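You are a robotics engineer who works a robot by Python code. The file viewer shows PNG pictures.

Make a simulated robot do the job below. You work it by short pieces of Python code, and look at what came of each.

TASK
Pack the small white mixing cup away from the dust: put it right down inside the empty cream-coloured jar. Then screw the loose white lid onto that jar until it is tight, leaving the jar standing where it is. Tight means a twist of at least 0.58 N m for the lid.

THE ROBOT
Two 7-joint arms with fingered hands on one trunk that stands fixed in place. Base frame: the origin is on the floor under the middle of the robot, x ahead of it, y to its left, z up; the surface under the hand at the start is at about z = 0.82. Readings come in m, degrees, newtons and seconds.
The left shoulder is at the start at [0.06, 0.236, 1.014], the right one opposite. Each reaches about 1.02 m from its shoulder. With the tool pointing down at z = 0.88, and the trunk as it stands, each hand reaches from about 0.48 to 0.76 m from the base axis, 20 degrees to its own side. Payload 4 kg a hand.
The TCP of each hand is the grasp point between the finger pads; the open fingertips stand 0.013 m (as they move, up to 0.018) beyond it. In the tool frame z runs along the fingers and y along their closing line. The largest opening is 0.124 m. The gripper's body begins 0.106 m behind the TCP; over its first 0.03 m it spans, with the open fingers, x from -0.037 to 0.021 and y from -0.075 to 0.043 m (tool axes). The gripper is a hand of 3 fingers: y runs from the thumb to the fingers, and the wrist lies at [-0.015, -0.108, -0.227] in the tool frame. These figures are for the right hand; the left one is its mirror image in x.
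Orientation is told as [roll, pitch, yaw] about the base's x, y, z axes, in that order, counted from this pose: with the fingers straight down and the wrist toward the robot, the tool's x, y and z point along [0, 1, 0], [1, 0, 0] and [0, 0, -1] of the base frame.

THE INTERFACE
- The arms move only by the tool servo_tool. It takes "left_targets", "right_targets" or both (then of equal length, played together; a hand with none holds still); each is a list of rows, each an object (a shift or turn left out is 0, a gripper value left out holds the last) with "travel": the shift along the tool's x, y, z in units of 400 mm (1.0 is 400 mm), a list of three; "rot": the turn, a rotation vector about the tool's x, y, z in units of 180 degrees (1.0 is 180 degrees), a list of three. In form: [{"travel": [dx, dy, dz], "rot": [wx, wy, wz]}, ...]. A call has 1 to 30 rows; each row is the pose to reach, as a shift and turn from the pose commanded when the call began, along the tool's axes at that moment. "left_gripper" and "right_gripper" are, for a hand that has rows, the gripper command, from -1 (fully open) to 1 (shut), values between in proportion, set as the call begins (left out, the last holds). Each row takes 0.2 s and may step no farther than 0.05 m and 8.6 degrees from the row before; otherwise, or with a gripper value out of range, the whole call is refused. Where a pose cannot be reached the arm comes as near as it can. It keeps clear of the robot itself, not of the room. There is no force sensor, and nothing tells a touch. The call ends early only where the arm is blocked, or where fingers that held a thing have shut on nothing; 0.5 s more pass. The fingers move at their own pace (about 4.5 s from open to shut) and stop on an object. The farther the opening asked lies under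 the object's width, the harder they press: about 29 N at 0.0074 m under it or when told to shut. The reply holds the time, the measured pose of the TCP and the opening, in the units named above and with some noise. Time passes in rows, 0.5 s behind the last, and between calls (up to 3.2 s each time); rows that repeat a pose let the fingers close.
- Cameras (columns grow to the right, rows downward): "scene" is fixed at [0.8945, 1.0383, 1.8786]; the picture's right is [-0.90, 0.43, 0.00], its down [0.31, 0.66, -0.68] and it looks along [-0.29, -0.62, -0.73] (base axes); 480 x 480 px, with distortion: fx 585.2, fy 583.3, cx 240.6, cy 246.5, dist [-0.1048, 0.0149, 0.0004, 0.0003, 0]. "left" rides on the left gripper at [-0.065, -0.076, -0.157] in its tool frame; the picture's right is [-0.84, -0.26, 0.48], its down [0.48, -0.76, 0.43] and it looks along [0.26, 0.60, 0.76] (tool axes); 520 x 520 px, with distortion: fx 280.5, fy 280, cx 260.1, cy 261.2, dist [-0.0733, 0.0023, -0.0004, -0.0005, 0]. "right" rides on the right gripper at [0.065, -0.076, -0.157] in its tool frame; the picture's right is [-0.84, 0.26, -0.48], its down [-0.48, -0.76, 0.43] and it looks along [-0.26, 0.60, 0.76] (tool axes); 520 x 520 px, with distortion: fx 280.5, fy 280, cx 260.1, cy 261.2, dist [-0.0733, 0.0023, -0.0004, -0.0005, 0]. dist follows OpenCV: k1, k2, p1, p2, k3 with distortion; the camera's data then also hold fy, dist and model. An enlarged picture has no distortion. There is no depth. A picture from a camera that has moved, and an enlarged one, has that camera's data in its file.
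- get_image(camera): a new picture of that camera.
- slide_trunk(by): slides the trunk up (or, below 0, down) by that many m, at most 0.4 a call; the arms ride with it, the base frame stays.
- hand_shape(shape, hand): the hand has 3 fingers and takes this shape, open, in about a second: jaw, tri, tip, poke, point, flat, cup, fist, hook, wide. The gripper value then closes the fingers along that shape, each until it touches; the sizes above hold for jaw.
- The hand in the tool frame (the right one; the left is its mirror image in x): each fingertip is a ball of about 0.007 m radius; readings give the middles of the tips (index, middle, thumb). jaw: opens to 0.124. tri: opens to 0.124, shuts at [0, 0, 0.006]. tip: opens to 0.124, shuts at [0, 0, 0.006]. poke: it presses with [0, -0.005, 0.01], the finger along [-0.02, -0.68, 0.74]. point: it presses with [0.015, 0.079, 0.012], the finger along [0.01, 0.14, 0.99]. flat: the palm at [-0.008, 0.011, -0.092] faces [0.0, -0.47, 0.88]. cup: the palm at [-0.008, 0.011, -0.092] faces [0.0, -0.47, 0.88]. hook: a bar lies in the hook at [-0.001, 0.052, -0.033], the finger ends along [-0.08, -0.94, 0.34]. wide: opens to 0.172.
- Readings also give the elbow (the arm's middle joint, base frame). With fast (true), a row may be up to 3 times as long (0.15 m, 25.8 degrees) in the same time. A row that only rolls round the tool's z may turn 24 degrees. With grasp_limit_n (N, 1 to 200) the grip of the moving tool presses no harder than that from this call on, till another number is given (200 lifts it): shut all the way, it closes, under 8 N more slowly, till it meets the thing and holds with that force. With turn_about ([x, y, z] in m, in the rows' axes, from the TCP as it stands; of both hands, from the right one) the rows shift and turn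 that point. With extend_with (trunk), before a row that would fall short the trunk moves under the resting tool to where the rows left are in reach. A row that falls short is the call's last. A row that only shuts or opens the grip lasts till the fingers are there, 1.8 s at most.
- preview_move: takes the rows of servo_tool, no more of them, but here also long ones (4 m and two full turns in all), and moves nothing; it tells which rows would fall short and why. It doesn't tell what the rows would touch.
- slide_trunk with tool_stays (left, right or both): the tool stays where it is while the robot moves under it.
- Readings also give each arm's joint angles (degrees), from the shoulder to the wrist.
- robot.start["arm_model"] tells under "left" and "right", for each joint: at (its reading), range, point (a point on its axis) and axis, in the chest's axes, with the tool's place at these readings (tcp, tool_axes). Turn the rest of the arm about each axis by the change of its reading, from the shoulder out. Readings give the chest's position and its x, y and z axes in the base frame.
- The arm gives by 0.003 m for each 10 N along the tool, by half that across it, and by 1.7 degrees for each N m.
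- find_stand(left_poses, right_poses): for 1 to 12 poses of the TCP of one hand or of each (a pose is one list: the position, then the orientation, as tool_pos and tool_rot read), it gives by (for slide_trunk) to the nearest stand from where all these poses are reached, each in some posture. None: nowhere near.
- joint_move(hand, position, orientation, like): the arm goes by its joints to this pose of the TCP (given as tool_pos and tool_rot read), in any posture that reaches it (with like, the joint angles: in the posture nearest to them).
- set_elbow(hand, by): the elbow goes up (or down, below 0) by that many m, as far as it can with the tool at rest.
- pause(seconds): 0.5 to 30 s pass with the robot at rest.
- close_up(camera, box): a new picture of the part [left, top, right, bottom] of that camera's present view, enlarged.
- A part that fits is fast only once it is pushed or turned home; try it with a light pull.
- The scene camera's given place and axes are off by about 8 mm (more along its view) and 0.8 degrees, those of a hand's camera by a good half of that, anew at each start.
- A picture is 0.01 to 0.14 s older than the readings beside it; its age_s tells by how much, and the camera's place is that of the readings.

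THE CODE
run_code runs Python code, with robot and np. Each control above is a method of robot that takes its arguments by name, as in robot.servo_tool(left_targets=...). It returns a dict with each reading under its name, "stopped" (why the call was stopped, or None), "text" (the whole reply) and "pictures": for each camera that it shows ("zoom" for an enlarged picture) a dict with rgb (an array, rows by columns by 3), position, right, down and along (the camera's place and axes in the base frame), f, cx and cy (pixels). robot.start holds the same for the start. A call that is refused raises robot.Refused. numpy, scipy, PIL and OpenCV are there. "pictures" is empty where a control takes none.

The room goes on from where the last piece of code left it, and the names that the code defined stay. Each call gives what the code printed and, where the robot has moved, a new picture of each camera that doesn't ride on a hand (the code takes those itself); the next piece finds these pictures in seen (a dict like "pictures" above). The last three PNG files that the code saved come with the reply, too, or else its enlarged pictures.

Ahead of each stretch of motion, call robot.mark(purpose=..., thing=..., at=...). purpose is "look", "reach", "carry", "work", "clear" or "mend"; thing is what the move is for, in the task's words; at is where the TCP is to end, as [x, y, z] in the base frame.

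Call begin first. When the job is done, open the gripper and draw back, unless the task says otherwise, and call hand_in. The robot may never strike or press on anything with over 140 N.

Request:
begin()

```text
The code runs in /workdir/runs/start0.
clock: 0.0
left_tool_pos: [0.4621, 0.5551, 1.1561]
left_tool_rot: [-0.2, 0.1, 0.0]
left_gripper_width: 0.1235
left_shape: jaw
left_fingertips: [[-0.008, 0.0696, 0.0045], [0.0086, 0.0689, 0.005], [-0.0005, -0.0693, 0.0017]]
left_joint angles: [24.0, -8.8, -7.0, 95.0, 4.3, 52.7, -39.4]
left_elbow: [0.0364, 0.3651, 1.3887]
right_tool_pos: [0.6681, 0.0164, 1.1886]
right_tool_rot: [-0.1, 0.0, 0.0]
right_gripper_width: 0.1239
right_shape: jaw
right_fingertips: [[0.0082, 0.0692, 0.0048], [-0.0092, 0.0692, 0.0055], [-0.0006, -0.0686, 0.0016]]
right_joint angles: [-31.9, 31.9, 6.6, 67.2, -43.8, 65.2, 43.5]
right_elbow: [0.2625, -0.2205, 1.3566]
trunk travel left (down, up): [-0.377, 0.213]
chest position: [0.0015, 0.0019, 1.0127]
chest axes: [[1.0, 0.0004, -0.0015], [-0.0004, 1.0, -0.001], [0.0015, 0.001, 1.0]]
at 0 s; pictures: scene
```

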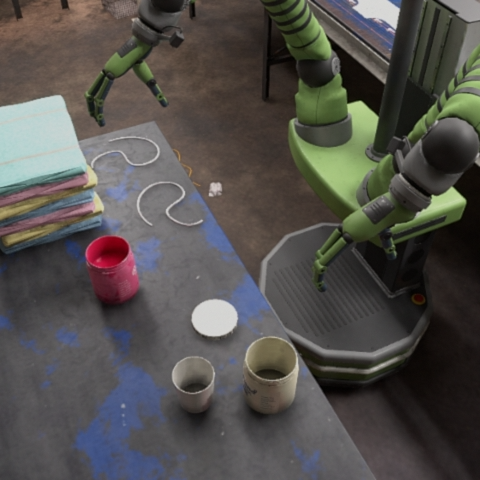

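```python
from PIL import Image
import json
print(robot.start.keys())
print(robot.start['text'])
print(json.dumps(robot.start['arm_model'],default=lambda o: np.array(o).tolist()))
def save(p,name): Image.fromarray(np.asarray(p['rgb']).astype(np.uint8)).save(name)
z=robot.close_up(camera='scene',box=[160,280,320,440])
print({k:v for k,v in z['pictures']['zoom'].items() if k!='rgb'}, z['pictures']['zoom']['rgb'].shape)
Z0=z['pictures']['zoom']
save(Z0,'z0.png')
L0=robot.get_image(camera='left')['pictures']['left']; save(L0,'l0.png')
R0=robot.get_image(camera='right')['pictures']['right']; save(R0,'r0.png')
print({k:v for k,v in L0.items() if k!='rgb'})
print({k:v for k,v in R0.items() if k!='rgb'})
```

```text
dict_keys(['stopped', 'text', 'clock', 'left_tool_pos', 'left_tool_rot', 'left_gripper_width', 'left_shape', 'left_fingertips', 'left_joint angles', 'left_elbow', 'right_tool_pos', 'right_tool_rot', 'right_gripper_width', 'right_shape', 'right_fingertips', 'right_joint angles', 'right_elbow', 'trunk travel left (down, up)', 'chest position', 'chest axes', 'pictures', 'arm_model'])
clock: 0.0
left_tool_pos: [0.4621, 0.5551, 1.1561]
left_tool_rot: [-0.2, 0.1, 0.0]
left_gripper_width: 0.1235
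left_shape: jaw
left_fingertips: [[-0.008, 0.0696, 0.0045], [0.0086, 0.0689, 0.005], [-0.0005, -0.0693, 0.0017]]
left_joint angles: [24.0, -8.8, -7.0, 95.0, 4.3, 52.7, -39.4]
left_elbow: [0.0364, 0.3651, 1.3887]
right_tool_pos: [0.6681, 0.0164, 1.1886]
right_tool_rot: [-0.1, 0.0, 0.0]
right_gripper_width: 0.1239
right_shape: jaw
right_fingertips: [[0.0082, 0.0692, 0.0048], [-0.0092, 0.0692, 0.0055], [-0.0006, -0.0686, 0.0016]]
right_joint angles: [-31.9, 31.9, 6.6, 67.2, -43.8, 65.2, 43.5]
right_elbow: [0.2625, -0.2205, 1.3566]
trunk travel left (down, up): [-0.377, 0.213]
chest position: [0.0015, 0.0019, 1.0127]
chest axes: [[1.0, 0.0004, -0.0015], [-0.0004, 1.0, -0.001], [0.0015, 0.001, 1.0]]
{"left": {"at": [24.03, -8.84, -6.96, 94.98, 4.34, 52.68, -39.39], "range": [[-129.0, 129.0], [-84.0, 118.0], [-147.0, 147.0], [2.0, 147.0], [-164.0, 164.0], [-115.0, 115.0], [-172.0, 172.0]], "point": [[0.0588, 0.1757, -0.1611], [0.0585, 0.2345, 0.0006], [0.0416, 0.2678, 0.1139], [0.0354, 0.3663, 0.3771], [0.1344, 0.4391, 0.4008], [0.3506, 0.5667, 0.3724], [0.3928, 0.5668, 0.3166]], "axis": [[-0.0014, 0.3419, 0.9397], [-0.4067, 0.8583, -0.3129], [0.1418, -0.2791, -0.9498], [-0.513, 0.7998, -0.3116], [-0.8557, -0.5052, 0.1122], [-0.5065, 0.773, -0.382], [-0.6033, -0.0011, 0.7976]], "slides": [false, false, false, false, false, false, false], "tcp": [0.4586, 0.5519, 0.1459], "tool_axes": [[-0.0004, 1.0, 0.001], [1.0, 0.0004, 0.0018], [0.0018, 0.001, -1.0]]}, "right": {"at": [-31.87, 31.94, 6.65, 67.22, -43.79, 65.19, 43.54], "range": [[-129.0, 129.0], [-84.0, 118.0], [-147.0, 147.0], [2.0, 147.0], [-164.0, 164.0], [-115.0, 115.0], [-172.0, 172.0]], "point": [[0.0588, -0.1775, -0.1615], [0.0585, -0.2367, 0.0001], [0.1119, -0.2402, 0.1067], [0.2624, -0.2213, 0.3434], [0.361, -0.1585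, 0.388], [0.5574, -0.0005, 0.4042], [0.5997, -0.0003, 0.3484]], "axis": [[0.0014, 0.3439, -0.939], [-0.5284, 0.7975, 0.2913], [0.448, -0.0295, 0.8936], [-0.6083, 0.7223, 0.3289], [0.7775, 0.6256, 0.0641], [-0.5495, 0.7254, -0.4146], [0.6039, 0.0019, -0.7971]], "slides": [false, false, false, false, false, false, false], "tcp": [0.6656, 0.0151, 0.1778], "tool_axes": [[-0.0006, 1.0, 0.0019], [1.0, 0.0006, 0.0026], [0.0026, 0.002, -1.0]]}}
{'position': array([0.8945, 1.0383, 1.8786]), 'right': array([-0.9039,  0.4277,  0.    ]), 'down': array([ 0.3128,  0.6611, -0.6819]), 'along': array([-0.2917, -0.6164, -0.7314]), 'f': 1721.8, 'cx': 241.8, 'cy': -98.9, 'age_s': 0.132} (480, 480, 3)
{'position': array([0.3859, 0.4899, 1.3134]), 'right': array([-0.2564, -0.8377, -0.4822]), 'down': array([-0.7611,  0.4825, -0.4334]), 'along': array([ 0.5957,  0.2559, -0.7613]), 'f': 280.5, 'cx': 260.1, 'cy': 261.2, 'fy': 280.0, 'dist': array([-0.0733,  0.0023, -0.0004, -0.0005,  0.    ]), 'model': 'radial', 'age_s': 0.124}
{'position': array([0.5941, 0.084 , 1.3465]), 'right': array([ 0.2581, -0.8365,  0.4835]), 'down': array([-0.7594, -0.485 , -0.4336]), 'along': array([ 0.5972, -0.2553, -0.7604]), 'f': 280.5, 'cx': 260.1, 'cy': 261.2, 'fy': 280.0, 'dist': array([-0.0733,  0.0023, -0.0004, -0.0005,  0.    ]), 'model': 'radial', 'age_s': 0.108}
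at 0 s; pictures: z0.png, l0.png, r0.png
```

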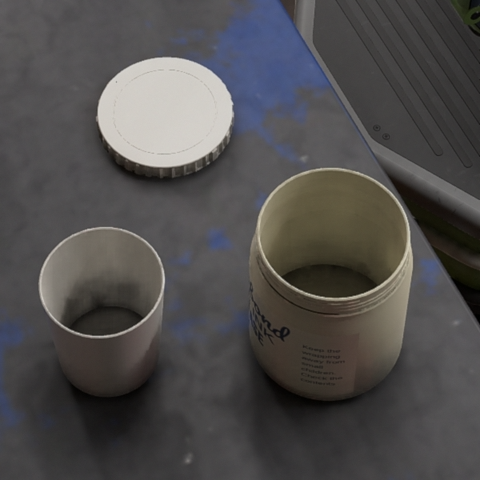

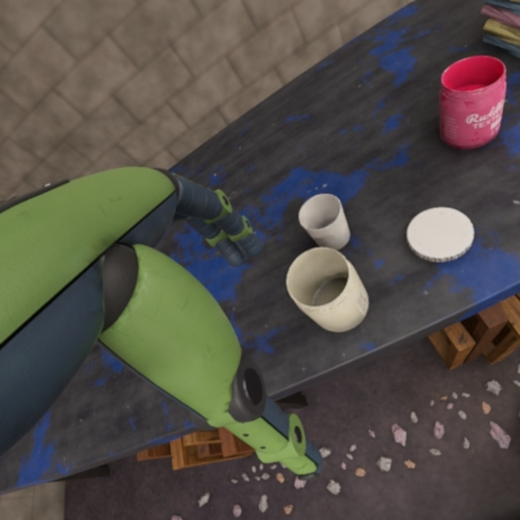

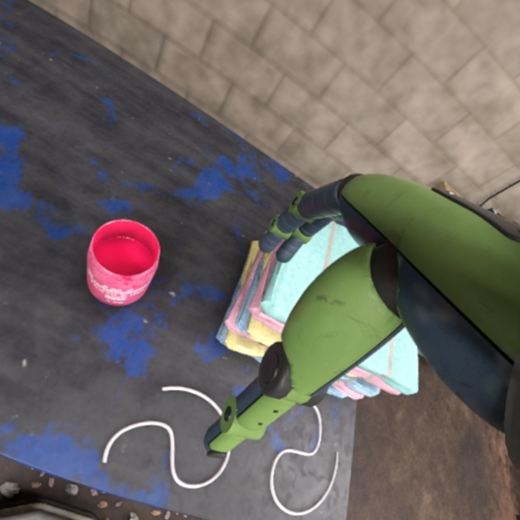

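```python
S0=robot.start['pictures']['scene']
print({k:v for k,v in S0.items() if k!='rgb'})
ZL=robot.close_up(camera='left',box=[260,180,420,340])['pictures']['zoom']; save(ZL,'zl.png')
ZL2=robot.close_up(camera='left',box=[390,185,490,285])['pictures']['zoom']; save(ZL2,'zl2.png')
for p in (ZL,ZL2): print({k:v for k,v in p.items() if k!='rgb'},p['rgb'].shape)
```

```text
{'position': array([0.8945, 1.0383, 1.8786]), 'right': array([-0.9039,  0.4277,  0.    ]), 'down': array([ 0.3128,  0.6611, -0.6819]), 'along': array([-0.2917, -0.6164, -0.7314]), 'f': 585.2, 'cx': 240.6, 'cy': 246.5, 'fy': 583.3, 'dist': array([-0.1048,  0.0149,  0.0004,  0.0003,  0.    ]), 'model': 'radial', 'age_s': 0.132}
{'position': array([0.3859, 0.4899, 1.3134]), 'right': array([-0.2564, -0.8377, -0.4822]), 'down': array([-0.7611,  0.4825, -0.4334]), 'along': array([ 0.5957,  0.2559, -0.7613]), 'f': 881.0, 'cx': 0.5, 'cy': 263.8, 'age_s': 0.124} (520, 520, 3)
{'position': array([0.3859, 0.4899, 1.3134]), 'right': array([-0.2564, -0.8377, -0.4822]), 'down': array([-0.7611,  0.4825, -0.4334]), 'along': array([ 0.5957,  0.2559, -0.7613]), 'f': 1293.8, 'cx': -610.1, 'cy': 388.7, 'age_s': 0.124} (520, 520, 3)
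at 0 s; pictures: zl.png, zl2.png
```

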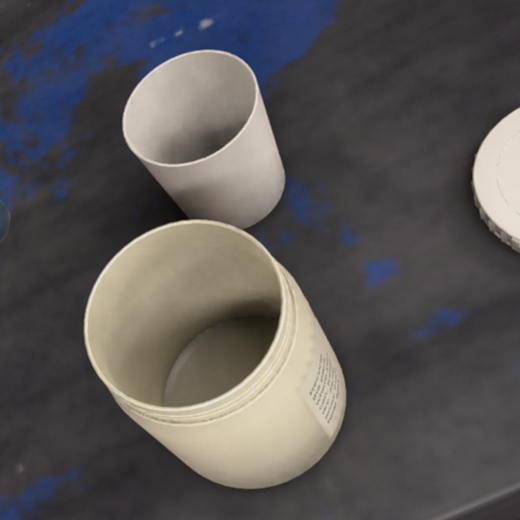

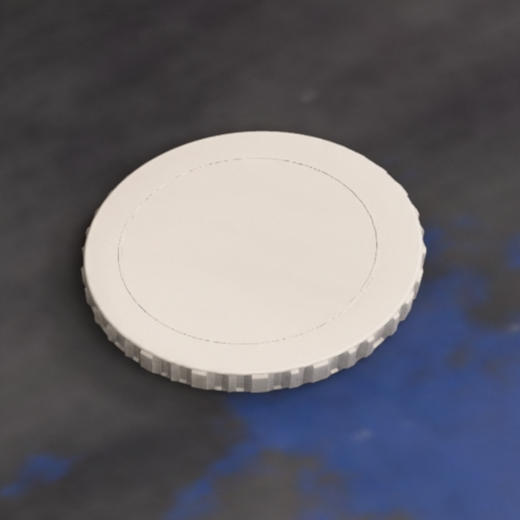

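```python
ZSj=robot.close_up(camera='scene',box=[228,330,316,418])['pictures']['zoom']; save(ZSj,'zsj.png')
ZSc=robot.close_up(camera='scene',box=[154,345,234,425])['pictures']['zoom']; save(ZSc,'zsc.png')
ZSl=robot.close_up(camera='scene',box=[175,280,255,360])['pictures']['zoom']; save(ZSl,'zsl.png')
```

```text
at 0 s; pictures: zsj.png, zsc.png, zsl.png
```

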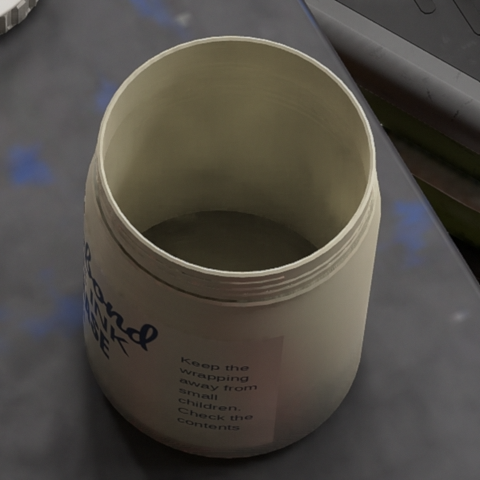

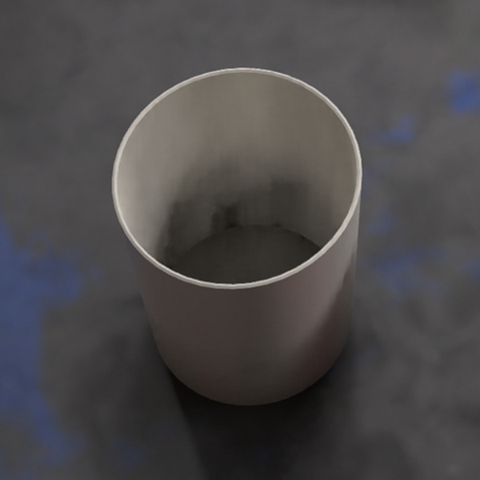

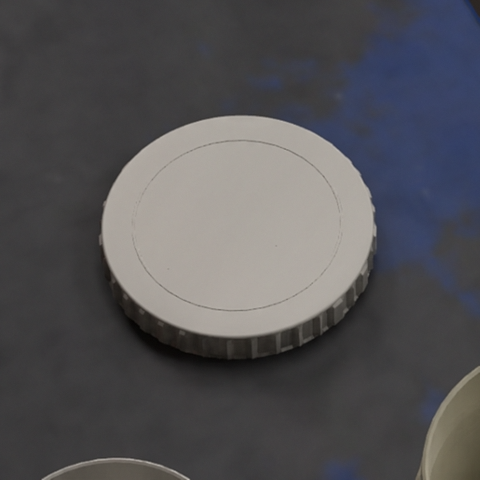

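```python
import cv2
from scipy.optimize import least_squares
from scipy.spatial.transform import Rotation as Rot
from scipy.ndimage import map_coordinates, gaussian_filter
def camR(p): return np.array([p['right'],p['down'],p['along']],float)
def proj(p,X):
    X=np.atleast_2d(X); c=(X-np.array(p['position']))@camR(p).T
    x=c[:,0]/c[:,2]; y=c[:,1]/c[:,2]
    if 'dist' in p and p['dist'] is not None:
        k1,k2,p1,p2,k3=p['dist']; r2=x*x+y*y; d=1+k1*r2+k2*r2**2+k3*r2**3
        x,y=x*d+2*p1*x*y+p2*(r2+2*x*x), y*d+p1*(r2+2*y*y)+2*p2*x*y
    return np.c_[p['f']*x+p['cx'],p.get('fy',p['f'])*y+p['cy']]
def rays(p,uv):
    uv=np.atleast_2d(np.array(uv,float))
    K=np.array([[p['f'],0,p['cx']],[0,p.get('fy',p['f']),p['cy']],[0,0,1]])
    d=np.array(p['dist'],float) if 'dist' in p else np.zeros(5)
    n=cv2.undistortPoints(uv[:,None,:],K,d)[:,0]
    r=np.c_[n,np.ones(len(n))]@camR(p); return r/np.linalg.norm(r,axis=1)[:,None]
def onz(p,uv,z):
    r=rays(p,uv); o=np.array(p['position']); return o+r*((z-o[2])/r[:,2])[:,None]
def fitc(P):
    A=np.c_[2*P[:,:2],np.ones(len(P))]; s=np.linalg.lstsq(A,(P[:,:2]**2).sum(1),rcond=None)[0]
    r=np.sqrt(s[2]+s[0]**2+s[1]**2); return s[0],s[1],r,np.std(np.linalg.norm(P[:,:2]-s[:2],axis=1))
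def circ(c,r,n=120,a0=0,a1=360):
    a=np.radians(np.linspace(a0,a1,n,endpoint=False)); return np.c_[c[0]+r*np.cos(a),c[1]+r*np.sin(a),np.full(n,c[2])]
def refine(p,pts,w=5,sign=-1,n=90,it=2):
    # edge of ellipse: brightness falls outward when sign=-1
    g=gaussian_filter(np.asarray(p['rgb']).astype(float).mean(2),0.7)
    P=np.array(pts,np.float32)
    for k in range(it):
        (cx,cy),(A,B),ang=cv2.fitEllipse(P); t=np.linspace(0,2*np.pi,n,endpoint=False); th=np.radians(ang)
        R=np.array([[np.cos(th),-np.sin(th)],[np.sin(th),np.cos(th)]])
        E=np.c_[A/2*np.cos(t),B/2*np.sin(t)]@R.T+[cx,cy]; N=np.c_[np.cos(t)/A,np.sin(t)/B]@R.T; N/=np.linalg.norm(N,axis=1)[:,None]
        s=np.arange(-w,w+.01,.2); out=[];ds=[]
        for e,nn in zip(E,N):
            q=e+s[:,None]*nn; v=map_coordinates(g,[q[:,1],q[:,0]],order=1); d=sign*np.gradient(gaussian_filter(v,2)); i=d.argmax(); out.append(q[i]); ds.append(s[i])
        out=np.array(out); ds=np.array(ds); keep=np.abs(ds-np.median(ds))<(3 if k<it-1 else 1.2)
        P=out[keep].astype(np.float32); w=3
    return P
obs={}
obs['jar']=[(ZSj,refine(ZSj,[(97,160),(120,85),(170,48),(230,36),(300,52),(355,100),(376,160),(350,230),(300,264),(240,277),(170,260),(120,220)])),
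            (ZL,refine(ZL,[(84,330),(100,275),(140,237),(195,219),(250,233),(280,270),(285,310),(265,360),(225,397),(170,413),(120,398),(95,370)]))]
obs['cup']=[(ZSc,refine(ZSc,[(112,185),(135,120),(185,80),(240,68),(300,80),(345,120),(362,175),(340,235),(295,274),(235,289),(170,274),(128,235)])),
            (ZL,refine(ZL,[(123,122),(135,88),(165,62),(205,50),(240,58),(258,85),(250,120),(220,152),(175,167),(140,157)]))]
obs['lid']=[(ZSl,refine(ZSl,[(103,225),(125,168),(175,130),(240,116),(305,130),(355,170),(373,225),(355,280),(305,322),(240,337),(170,322),(122,282)])),
            (ZL2,refine(ZL2,[(85,255),(110,195),(175,148),(255,131),(340,143),(400,185),(422,245),(400,305),(340,355),(250,375),(165,357),(105,312)]))]
for k,o in obs.items():
    print(k,[len(x[1]) for x in o])
    for z in np.arange(0.82,0.99,0.01):
        f=[fitc(onz(p,uv,z)) for p,uv in o]
        if np.hypot(f[0][0]-f[1][0],f[0][1]-f[1][1])<0.035: print(round(z,3),np.round(f[0],4),np.round(f[1],4))
```

```text
jar [86, 85]
0.92 [5.840e-01 5.196e-01 4.970e-02 1.000e-04] [6.103e-01 5.398e-01 5.260e-02 1.000e-04]
0.93 [5.872e-01 5.250e-01 4.910e-02 1.000e-04] [6.046e-01 5.386e-01 5.120e-02 1.000e-04]
0.94 [5.905e-01 5.304e-01 4.860e-02 1.000e-04] [5.989e-01 5.373e-01 4.990e-02 1.000e-04]
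0.95 [5.937e-01 5.358e-01 4.810e-02 1.000e-04] [5.932e-01 5.360e-01 4.860e-02 1.000e-04]
0.96 [5.969e-01 5.413e-01 4.760e-02 1.000e-04] [5.875e-01 5.347e-01 4.720e-02 1.000e-04]
0.97 [6.002e-01 5.467e-01 4.710e-02 1.000e-04] [5.818e-01 5.335e-01 4.590e-02 1.000e-04]
0.98 [6.034e-01 5.521e-01 4.660e-02 1.000e-04] [5.761e-01 5.322e-01 4.460e-02 1.000e-04]
cup [86, 89]
0.89 [7.275e-01 4.717e-01 4.100e-02 1.000e-04] [7.505e-01 4.855e-01 4.270e-02 2.000e-04]
0.9 [7.292e-01 4.775e-01 4.060e-02 1.000e-04] [7.419e-01 4.856e-01 4.170e-02 2.000e-04]
0.91 [7.309e-01 4.832e-01 4.010e-02 1.000e-04] [7.333e-01 4.857e-01 4.070e-02 1.000e-04]
0.92 [7.326e-01 4.889e-01 3.970e-02 1.000e-04] [7.247e-01 4.858e-01 3.970e-02 1.000e-04]
0.93 [7.343e-01 4.947e-01 3.930e-02 1.000e-04] [7.161e-01 4.859e-01 3.870e-02 1.000e-04]
0.94 [7.359e-01 5.004e-01 3.890e-02 1.000e-04] [7.075e-01 4.860e-01 3.770e-02 1.000e-04]
lid [81, 80]
0.82 [6.172e-01 3.166e-01 5.090e-02 2.000e-04] [6.294e-01 3.230e-01 5.200e-02 2.000e-04]
0.83 [6.198e-01 3.234e-01 5.040e-02 2.000e-04] [6.245e-01 3.264e-01 5.090e-02 2.000e-04]
0.84 [6.225e-01 3.303e-01 4.990e-02 1.000e-04] [6.195e-01 3.297e-01 4.990e-02 2.000e-04]
0.85 [6.251e-01 3.371e-01 4.950e-02 1.000e-04] [6.146e-01 3.331e-01 4.880e-02 2.000e-04]
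0.86 [6.277e-01 3.439e-01 4.900e-02 1.000e-04] [6.097e-01 3.365e-01 4.780e-02 2.000e-04]
0.87 [6.303e-01 3.507e-01 4.850e-02 1.000e-04] [6.047e-01 3.399e-01 4.670e-02 2.000e-04]
at 0 s; pictures: none, as the robot has not moved
```

```python
np.set_printoptions(suppress=True,precision=4,linewidth=160)
def over(p,curves,name,s=2):
    im=cv2.resize(np.asarray(p['rgb']).astype(np.uint8),None,fx=s,fy=s,interpolation=cv2.INTER_CUBIC)
    cols=[(255,0,0),(0,255,0),(0,200,255),(255,255,0),(255,0,255),(255,128,0)]
    for i,C in enumerate(curves):
        for u in proj(p,C):
            if np.all(np.abs(u)<5000): cv2.circle(im,(int(round((u[0]+.5)*s-.5)),int(round((u[1]+.5)*s-.5))),1,cols[i%6],-1)
    if name: Image.fromarray(im).save(name)
    return im
a=over(ZSj,[circ([.5937,.5358,.95],.0481),circ([.5937,.5358,.95],.046),circ([.5937,.5358,.825],.051),circ([.5937,.5358,.925],.051)],None)
b=over(ZL,[circ([.5932,.536,.95],.0486),circ([.5932,.536,.95],.0465),circ([.5932,.536,.825],.0515),circ([.5932,.536,.925],.0515),circ([.7307,.4857,.913],.0404),circ([.7307,.4857,.82],.035)],'o2.png')
c=over(ZSc,[circ([.7314,.4849,.913],.040),circ([.7314,.4849,.913],.038),circ([.7314,.4849,.82],.035)],None)
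Image.fromarray(np.hstack([a,c])).save('o1.png')
a=over(ZSl,[circ([.6217,.3282,.837],.050),circ([.6217,.3282,.82],.052)],None)
b=over(ZL2,[circ([.621,.3287,.837],.0502),circ([.621,.3287,.82],.052)],None)
Image.fromarray(np.hstack([a,b[:960]])).save('o3.png')
```

```text
at 0 s; pictures: o2.png, o1.png, o3.png
```

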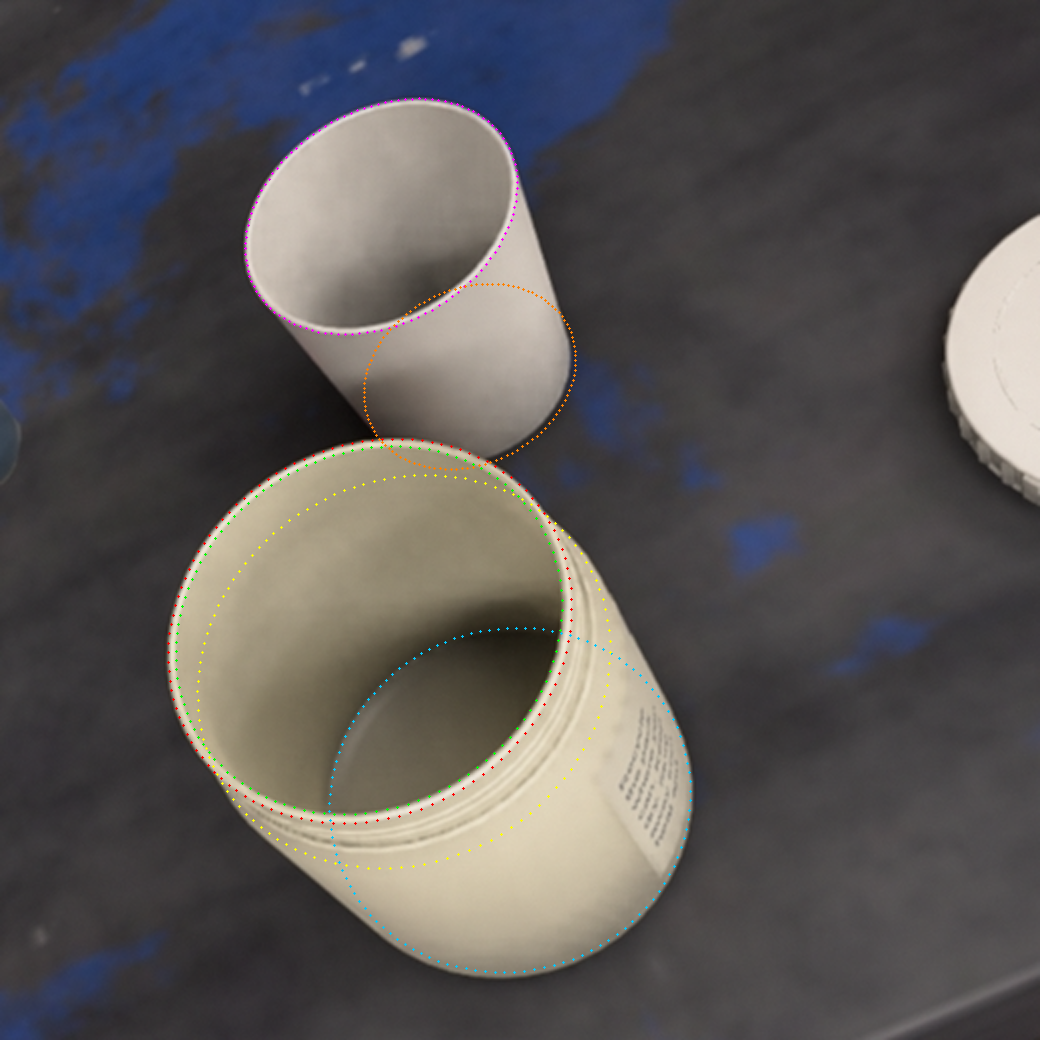

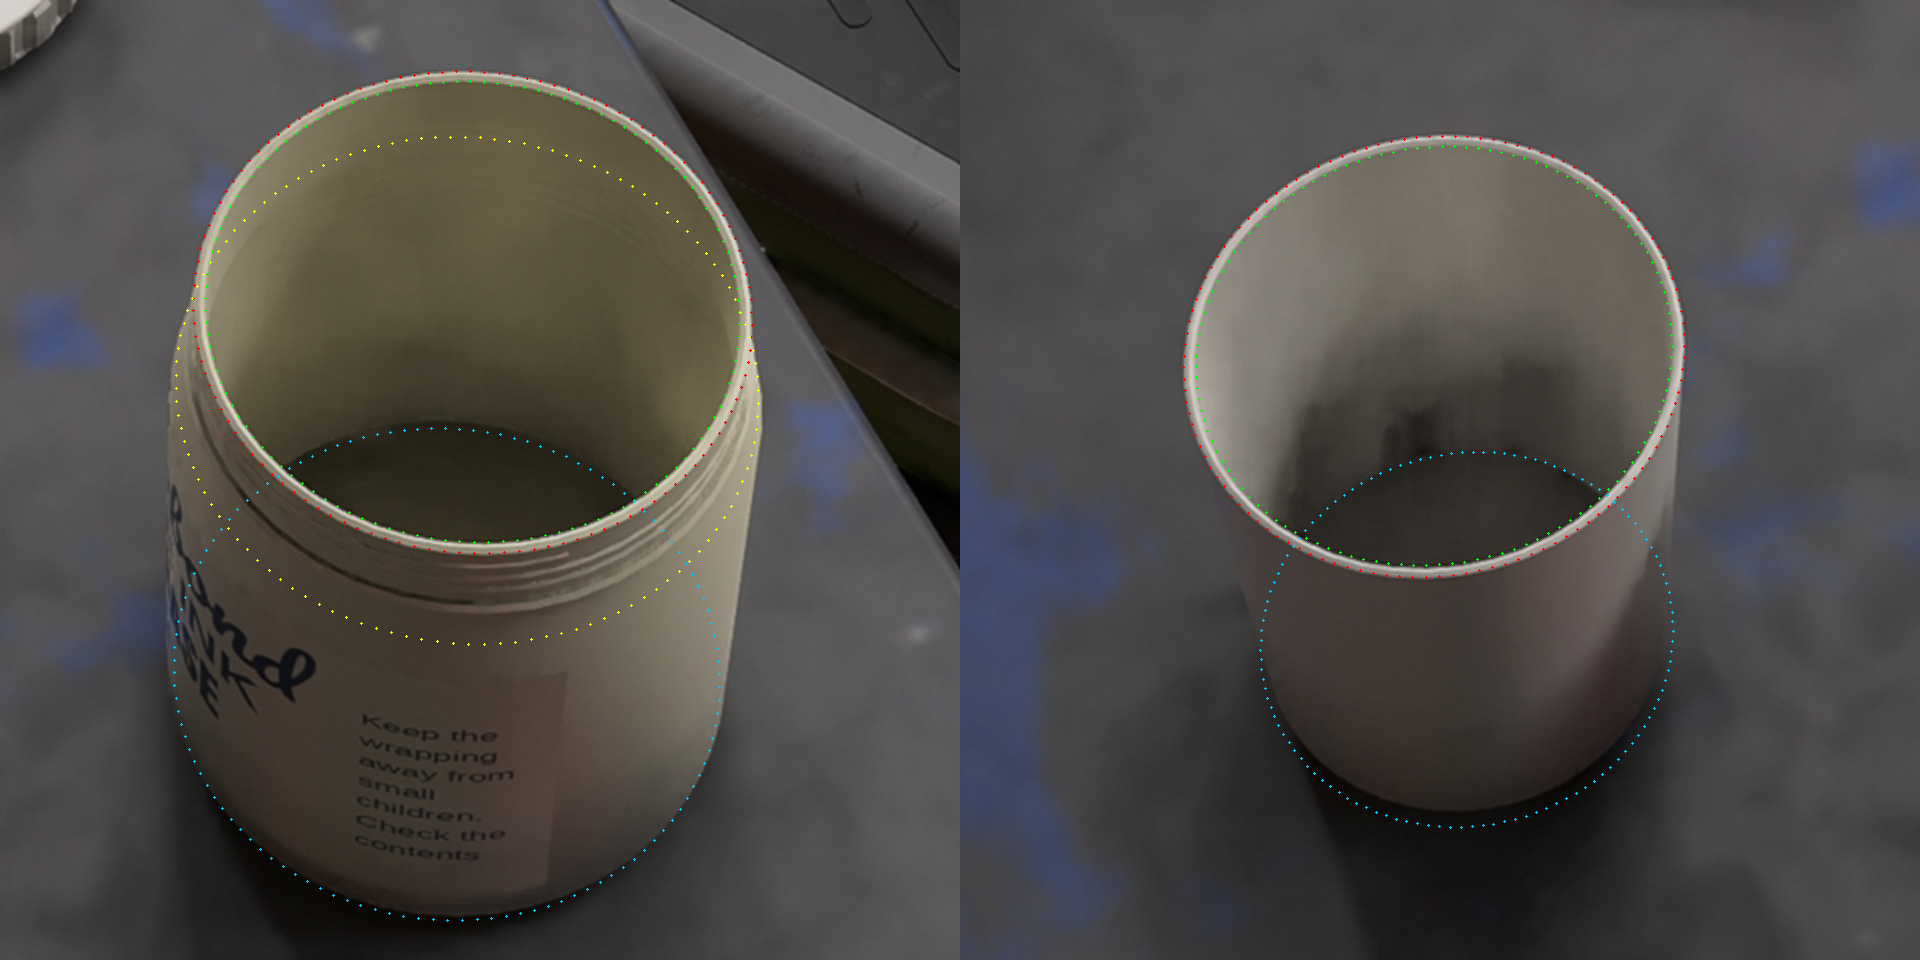

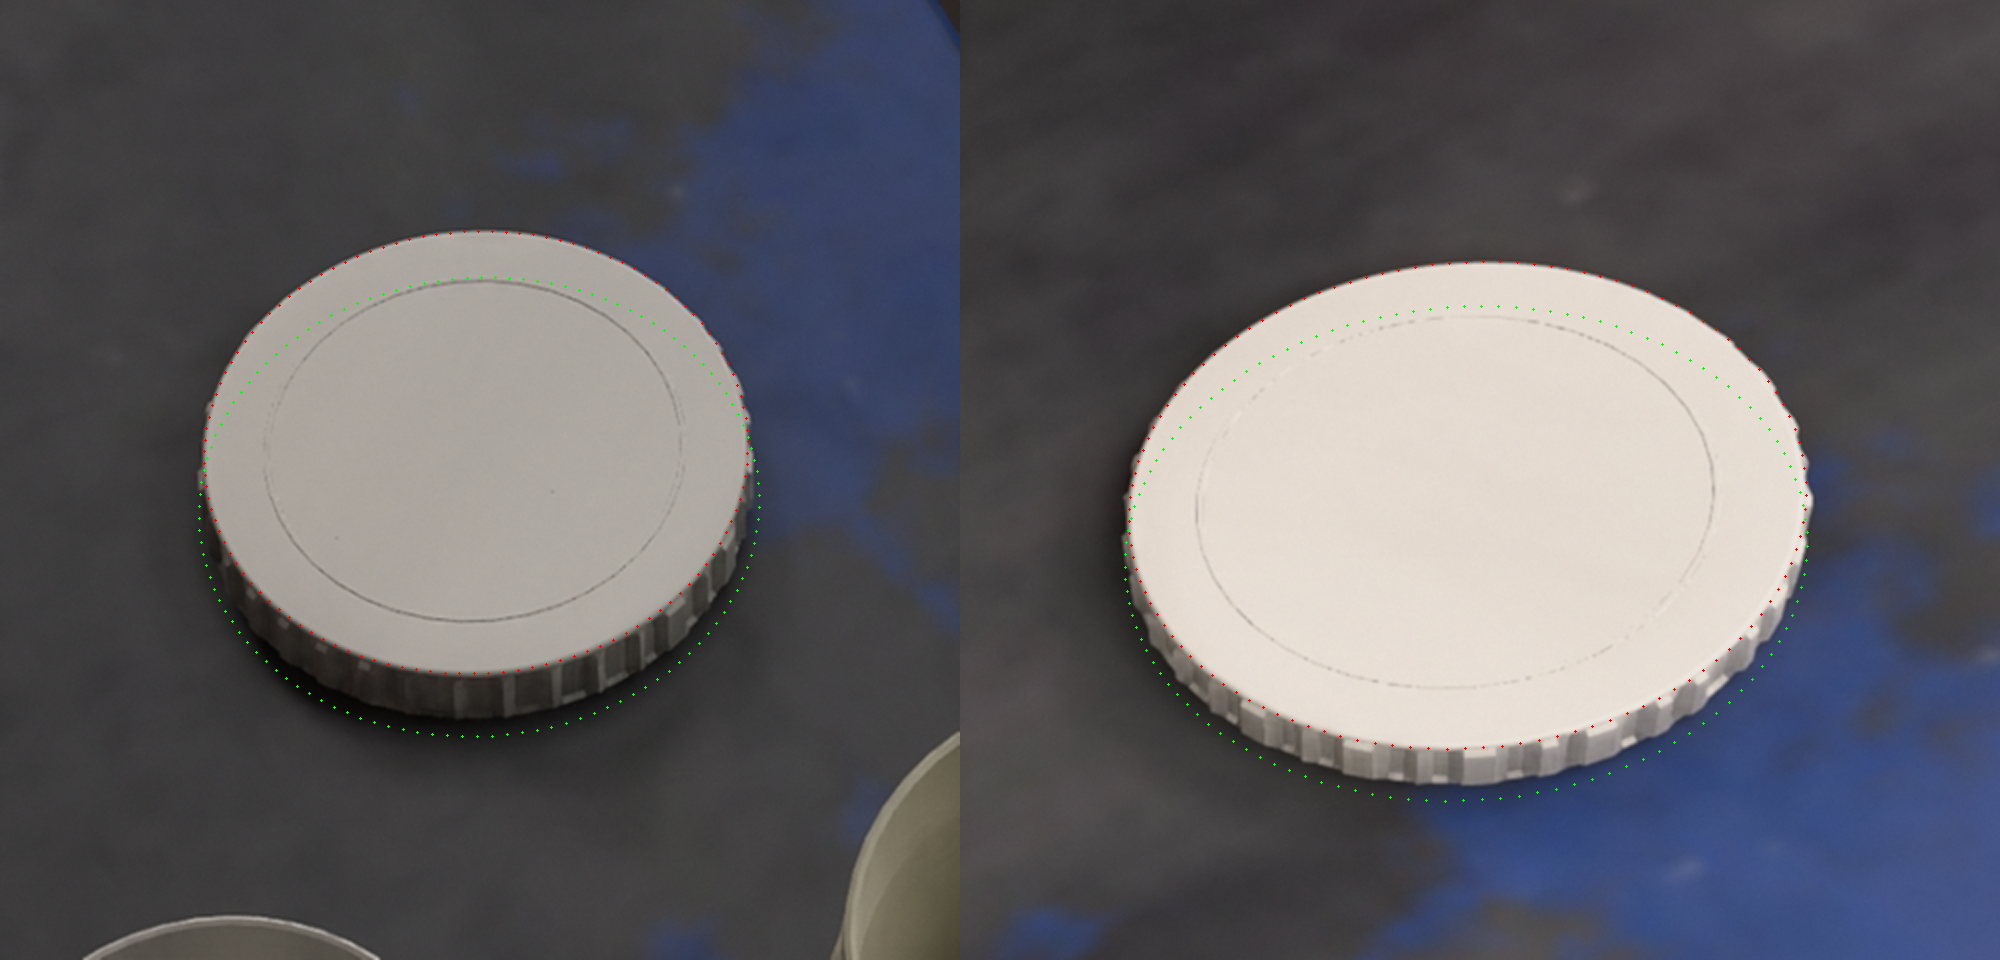

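```python
HR=robot.close_up(camera='scene',box=[70,0,200,130])['pictures']['zoom']
HL=robot.close_up(camera='scene',box=[300,170,430,300])['pictures']['zoom']
R00=np.array([[0,1,0],[1,0,0],[0,0,-1.]]).T
def rpy2R(r): return Rot.from_euler('xyz',r,degrees=True).as_matrix()@R00
def R2rpy(R): return Rot.from_matrix(R@R00.T).as_euler('xyz',degrees=True)
st=robot.start
def pose(r,h): return np.array(r[h+'_tool_pos']),rpy2R(r[h+'_tool_rot'])
def rectify(p,T,x=0.0,yr=(-0.12,0.12),zr=(-0.18,0.04),s=4000):
    P,R=T; ys=np.arange(yr[0],yr[1],1/s); zs=np.arange(zr[0],zr[1],1/s)
    Y,Z=np.meshgrid(ys,zs); X=np.c_[np.full(Y.size,x),Y.ravel(),Z.ravel()]@R.T+P
    uv=proj(p,X).astype(np.float32).reshape(*Y.shape,2)
    im=cv2.remap(np.asarray(p['rgb']).astype(np.uint8),uv[...,0],uv[...,1],cv2.INTER_CUBIC)
    im=np.clip(255*(im/255.)**0.7,0,255).astype(np.uint8)
    for y in np.arange(np.ceil(yr[0]*50)/50,yr[1],0.02):
        u=int((y-yr[0])*s); cv2.line(im,(u,0),(u,im.shape[0]),(255,255,255),1); cv2.putText(im,'%d'%round(y*1000),(u+2,12),0,.45,(255,255,0))
    for z in np.arange(np.ceil(zr[0]*50)/50,zr[1],0.02):
        v=int((z-zr[0])*s); cv2.line(im,(0,v),(im.shape[1],v),(255,255,255),1); cv2.putText(im,'%d'%round(z*1000),(2,v-2),0,.45,(255,255,0))
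    return im
over(HR,[],'hr.png'); over(HL,[],'hl.png')
Image.fromarray(rectify(HR,pose(st,'right'))).save('hrr.png')
```

```text
at 0 s; pictures: hr.png, hl.png, hrr.png
```

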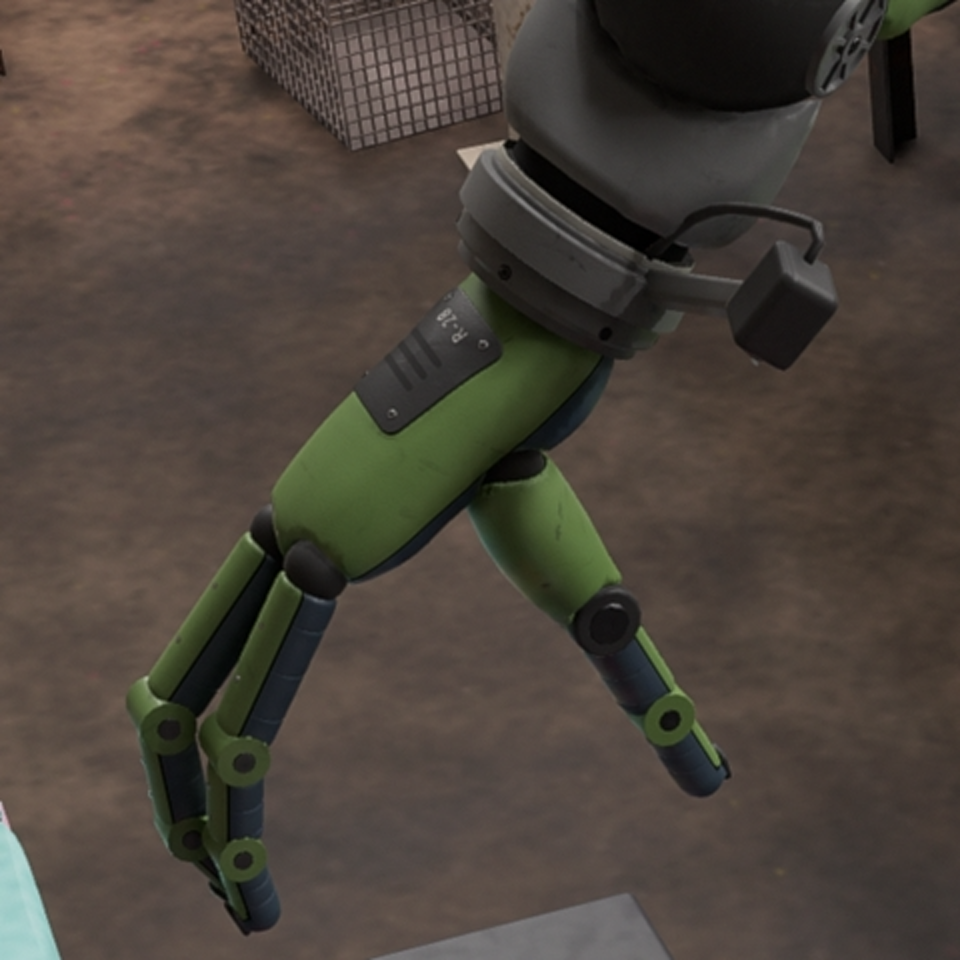

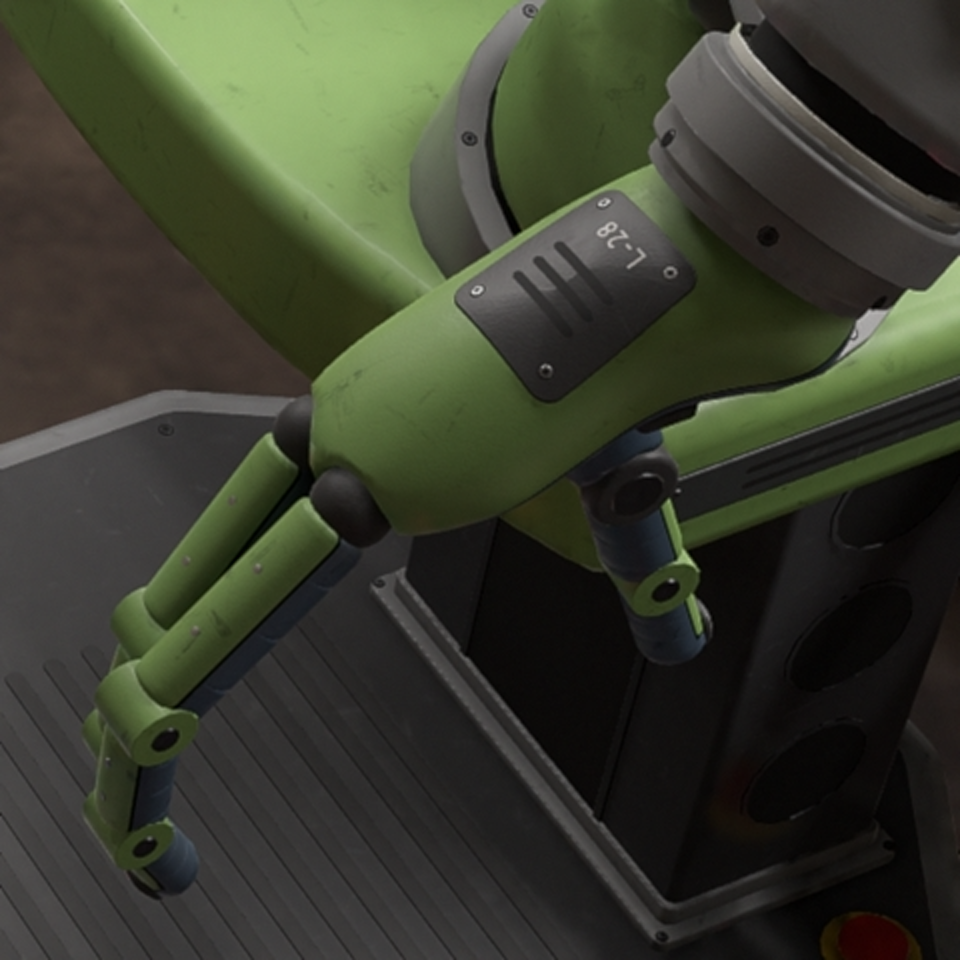

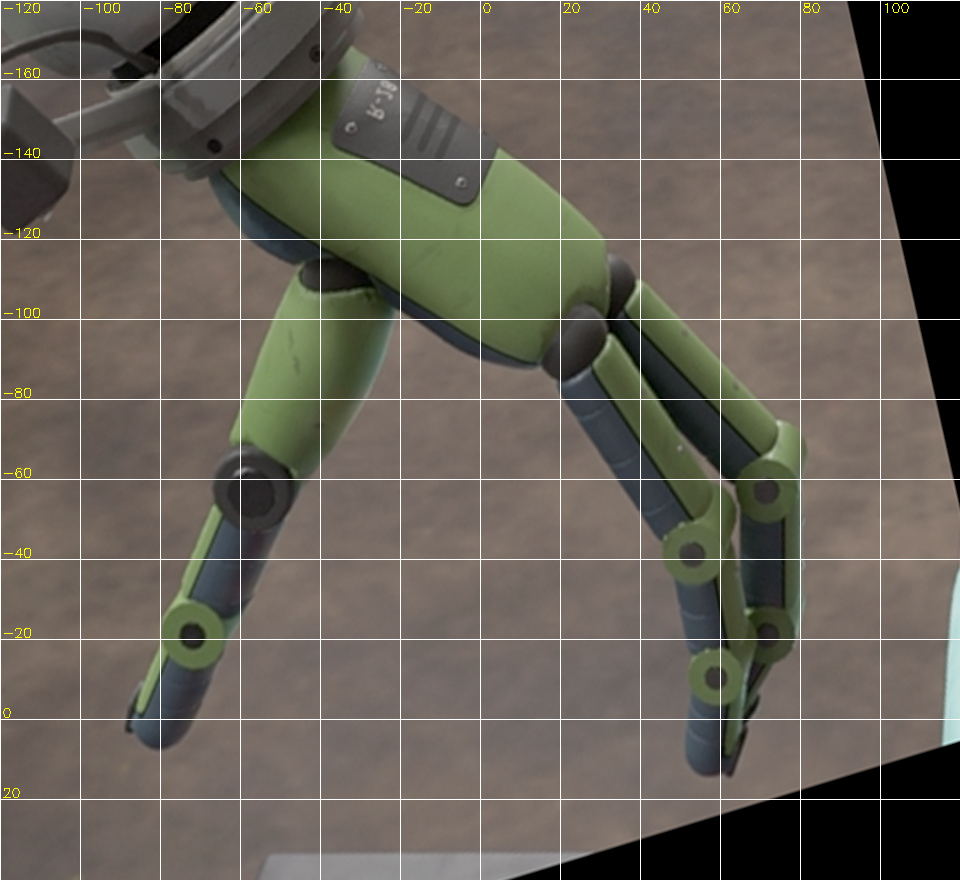

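```python
AM=st['arm_model']; CP=np.array(st['chest position']); CA=np.array(st['chest axes']).T
def fk(h,q,pts=False,cp=None):
    m=AM[h]; R=np.eye(3); t=np.zeros(3); P=[]
    cp=CP if cp is None else cp
    for i in range(7):
        p=np.array(m['point'][i]); a=np.array(m['axis'][i]); a=a/np.linalg.norm(a)
        P.append(cp+CA@(R@p+t))
        Ri=Rot.from_rotvec(a*np.radians(q[i]-m['at'][i])).as_matrix()
        t=t+R@(p-Ri@p); R=R@Ri
    pos=cp+CA@(R@np.array(m['tcp'])+t); RR=CA@R@np.array(m['tool_axes']).T
    return (pos,RR,np.array(P)) if pts else (pos,RR)
def ik(h,P,R,q0,w=1e-4):
    lo,hi=np.array(AM[h]['range']).T
    def f(q):
        p,r=fk(h,q); return np.r_[(p-P)*10,Rot.from_matrix(r@R.T).as_rotvec(),w*(q-q0)]
    s=least_squares(f,np.clip(q0,lo+1.1,hi-1.1),bounds=(lo+1,hi-1)); e=f(s.x)
    return s.x,np.linalg.norm(e[:3])/10,np.degrees(np.linalg.norm(e[3:6]))
J=np.array([.597,.536,.95])
q0,_,_=ik('left',J,rpy2R([0,0,0]),np.array(st['left_joint angles']))
for sg in (1,-1):
    q=q0.copy()
    for yaw in range(0,sg*241,sg*10):
        q,e,a=ik('left',J,rpy2R([0,0,yaw]),q)
        if yaw%20==0: print(yaw,np.round(q),round(e,4),round(a,1),fk('left',q,True)[2][3])
def side(az,pit):
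    z=np.array([np.cos(np.radians(az))*np.cos(np.radians(pit)),np.sin(np.radians(az))*np.cos(np.radians(pit)),-np.sin(np.radians(pit))])
    y=np.array([np.sin(np.radians(az)),-np.cos(np.radians(az)),0]); return np.c_[np.cross(y,z),y,z]
for az in (50,65,80):
  for pit in (0,10,20):
    q,e,a=ik('right',np.array([.597,.536,.875]),side(az,pit),np.array(st['right_joint angles']))
    print(az,pit,np.round(q),round(e,4),round(a,1),fk('right',q,True)[2][[3,5]].ravel(),R2rpy(side(az,pit)))
```

```text
0 [ 26.  14.  -4. 100.  10.  25. -43.] 0.0 0.0 [0.1812 0.4233 1.3447]
20 [  1.  14. -28. 104. -10.  18.  -4.] 0.0 0.0 [0.191  0.3859 1.3596]
40 [-26.  22. -59. 105. -19.  18.  28.] 0.0 0.0 [0.2254 0.3197 1.367 ]
60 [-35.  33. -72. 103. -14.  24.  47.] 0.0 0.0 [0.2677 0.2523 1.3539]
80 [-37.  43. -78.  98.  -8.  35.  62.] 0.0 0.0 [0.3059 0.2073 1.3264]
100 [-34.  51. -80.  91.  -3.  50.  75.] 0.0 0.0 [0.3399 0.1871 1.2937]
120 [-29.  56. -81.  82.   3.  66.  88.] 0.0 0.0 [0.3698 0.1889 1.2607]
140 [-23.  60. -82.  72.   8.  82. 101.] 0.0 0.0 [0.3943 0.2086 1.2299]
160 [-16.  62. -82.  62.  14.  98. 115.] 0.0 0.0 [0.4114 0.241  1.203 ]
180 [ -9.  63. -82.  53.  22. 111. 131.] 0.0 0.0 [0.4197 0.2793 1.1813]
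200 [  8.  49. -33.  48.   1. 114. 170.] 0.0004 0.8 [0.3745 0.3774 1.2149]
220 [ -3.  56. -70.  53.  34. 114. 171.] 0.0024 5.1 [0.3975 0.329  1.2057]
240 [ -9.  63. -93.  65.  57. 114. 171.] 0.006 13.3 [0.4138 0.2867 1.1915]
0 [ 26.  14.  -4. 100.  10.  25. -43.] 0.0 0.0 [0.1812 0.4233 1.3447]
-20 [ 36.  18.   5.  93.  19.  39. -69.] 0.0 0.0 [0.1897 0.446  1.3274]
-40 [ 40.  22.   9.  85.  19.  54. -85.] 0.0 0.0 [0.2081 0.4651 1.3053]
-60 [ 41.  28.  12.  75.  15.  69. -98.] 0.0 0.0 [0.2329 0.4798 1.2785]
-80 [  40.   34.   14.   65.   10.   84. -110.] 0.0 0.0 [0.2622 0.4873 1.2492]
-100 [  37.   40.   16.   55.    3.   98. -123.] 0.0 0.0 [0.293  0.4856 1.2209]
-120 [  34.   45.   16.   48.   -6.  110. -138.] 0.0 0.0 [0.3208 0.4755 1.1986]
-140 [  19.   46.  -11.   47.   -0.  114. -164.] 0.0005 1.1 [0.3519 0.4253 1.2097]
-160 [  28.   44.   17.   52.  -27.  114. -171.] 0.0015 3.3 [0.3325 0.4519 1.2103]
-180 [  43.   45.   49.   65.  -53.  114. -171.] 0.0045 9.7 [0.3004 0.496  1.1985]
-200 [  51.   47.   66.   78.  -69.  114. -171.] 0.0087 19.4 [0.2783 0.5233 1.1852]
-220 [  54.   48.   72.   89.  -82.  114. -171.] 0.0136 30.8 [0.2662 0.5358 1.1787]
-240 [  48.   34.   53.  107.  -90.   96. -171.] 0.0158 42.7 [0.2424 0.4945 1.2574]
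50 0 [-50. 104.  33.  40.  28. -71.  27.] 0.0 0.0 [0.288  0.093  0.9954 0.3688 0.4315 0.8599] [ 90.   0. -40.]
50 10 [-51.  99.  30.  43.  41. -68.  17.] 0.0 0.0 [0.2905 0.0912 1.0301 0.3694 0.4321 0.8995] [ 80.   0. -40.]
50 20 [-83. 106. -65.  42. -18.  33. 171.] 0.0 0.0 [0.1437 0.1559 1.0203 0.3744 0.438  0.9385] [ 70.   0. -40.]
65 0 [-46.  95.  21.  55.  23. -60.  41.] 0.0 0.0 [0.3239 0.0633 1.0479 0.4037 0.376  0.8599] [ 90.   0. -25.]
65 10 [-50.  89.  14.  58.  38. -52.  33.] 0.0 0.0 [0.3083 0.0691 1.0884 0.404  0.3767 0.8995] [ 80.   0. -25.]
65 20 [-52.  86.  12.  57.  52. -47.  18.] 0.0 0.0 [0.3005 0.0694 1.1095 0.4073 0.3837 0.9383] [ 70.   0. -25.]
80 0 [-39.  92.  22.  60.   3. -49.  51.] 0.0 0.0 [0.3594 0.0266 1.055  0.4517 0.3314 0.8599] [ 90.   0. -10.]
80 10 [-46.  86.  10.  62.  17. -40.  48.] 0.0 0.0 [0.3329 0.0428 1.1034 0.4518 0.3322 0.8995] [ 80.   0. -10.]
80 20 [-56.  83.  -6.  62.  34. -27.  45.] 0.0 0.0 [0.2881 0.0694 1.1361 0.4532 0.3398 0.9384] [ 70.   0. -10.]
at 0 s; pictures: none, as the robot has not moved
```

```python
F1=robot.close_up(camera='left',box=[190,180,290,280])['pictures']['zoom']
F2=robot.close_up(camera='left',box=[250,400,350,500])['pictures']['zoom']
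def ball(p,c,r=0.007,n=40):
    d=c-np.array(p['position']); d/=np.linalg.norm(d); u=np.cross(d,[0,0,1.]); u/=np.linalg.norm(u); v=np.cross(d,u)
    a=np.linspace(0,2*np.pi,n,endpoint=False); return c+r*(np.cos(a)[:,None]*u+np.sin(a)[:,None]*v)
def tips(r,h):
    P,R=pose(r,h); return np.array(r[h+'_fingertips'])@R.T+P
Image.fromarray(np.hstack([over(F,[ball(F,t) for t in tips(st,'left')],None) for F in (F1,F2)])).save('f.png')
Image.fromarray(np.hstack([over(HR,[ball(HR,t) for t in tips(st,'right')],None),over(HL,[ball(HL,t) for t in tips(st,'left')],None)])).save('g.png')
r=robot.get_image(camera='left'); print(r.keys(), r['text'])
```

```text
dict_keys(['stopped', 'text', 'taken', 'pictures']) taken
at 0 s; pictures: g.png
```

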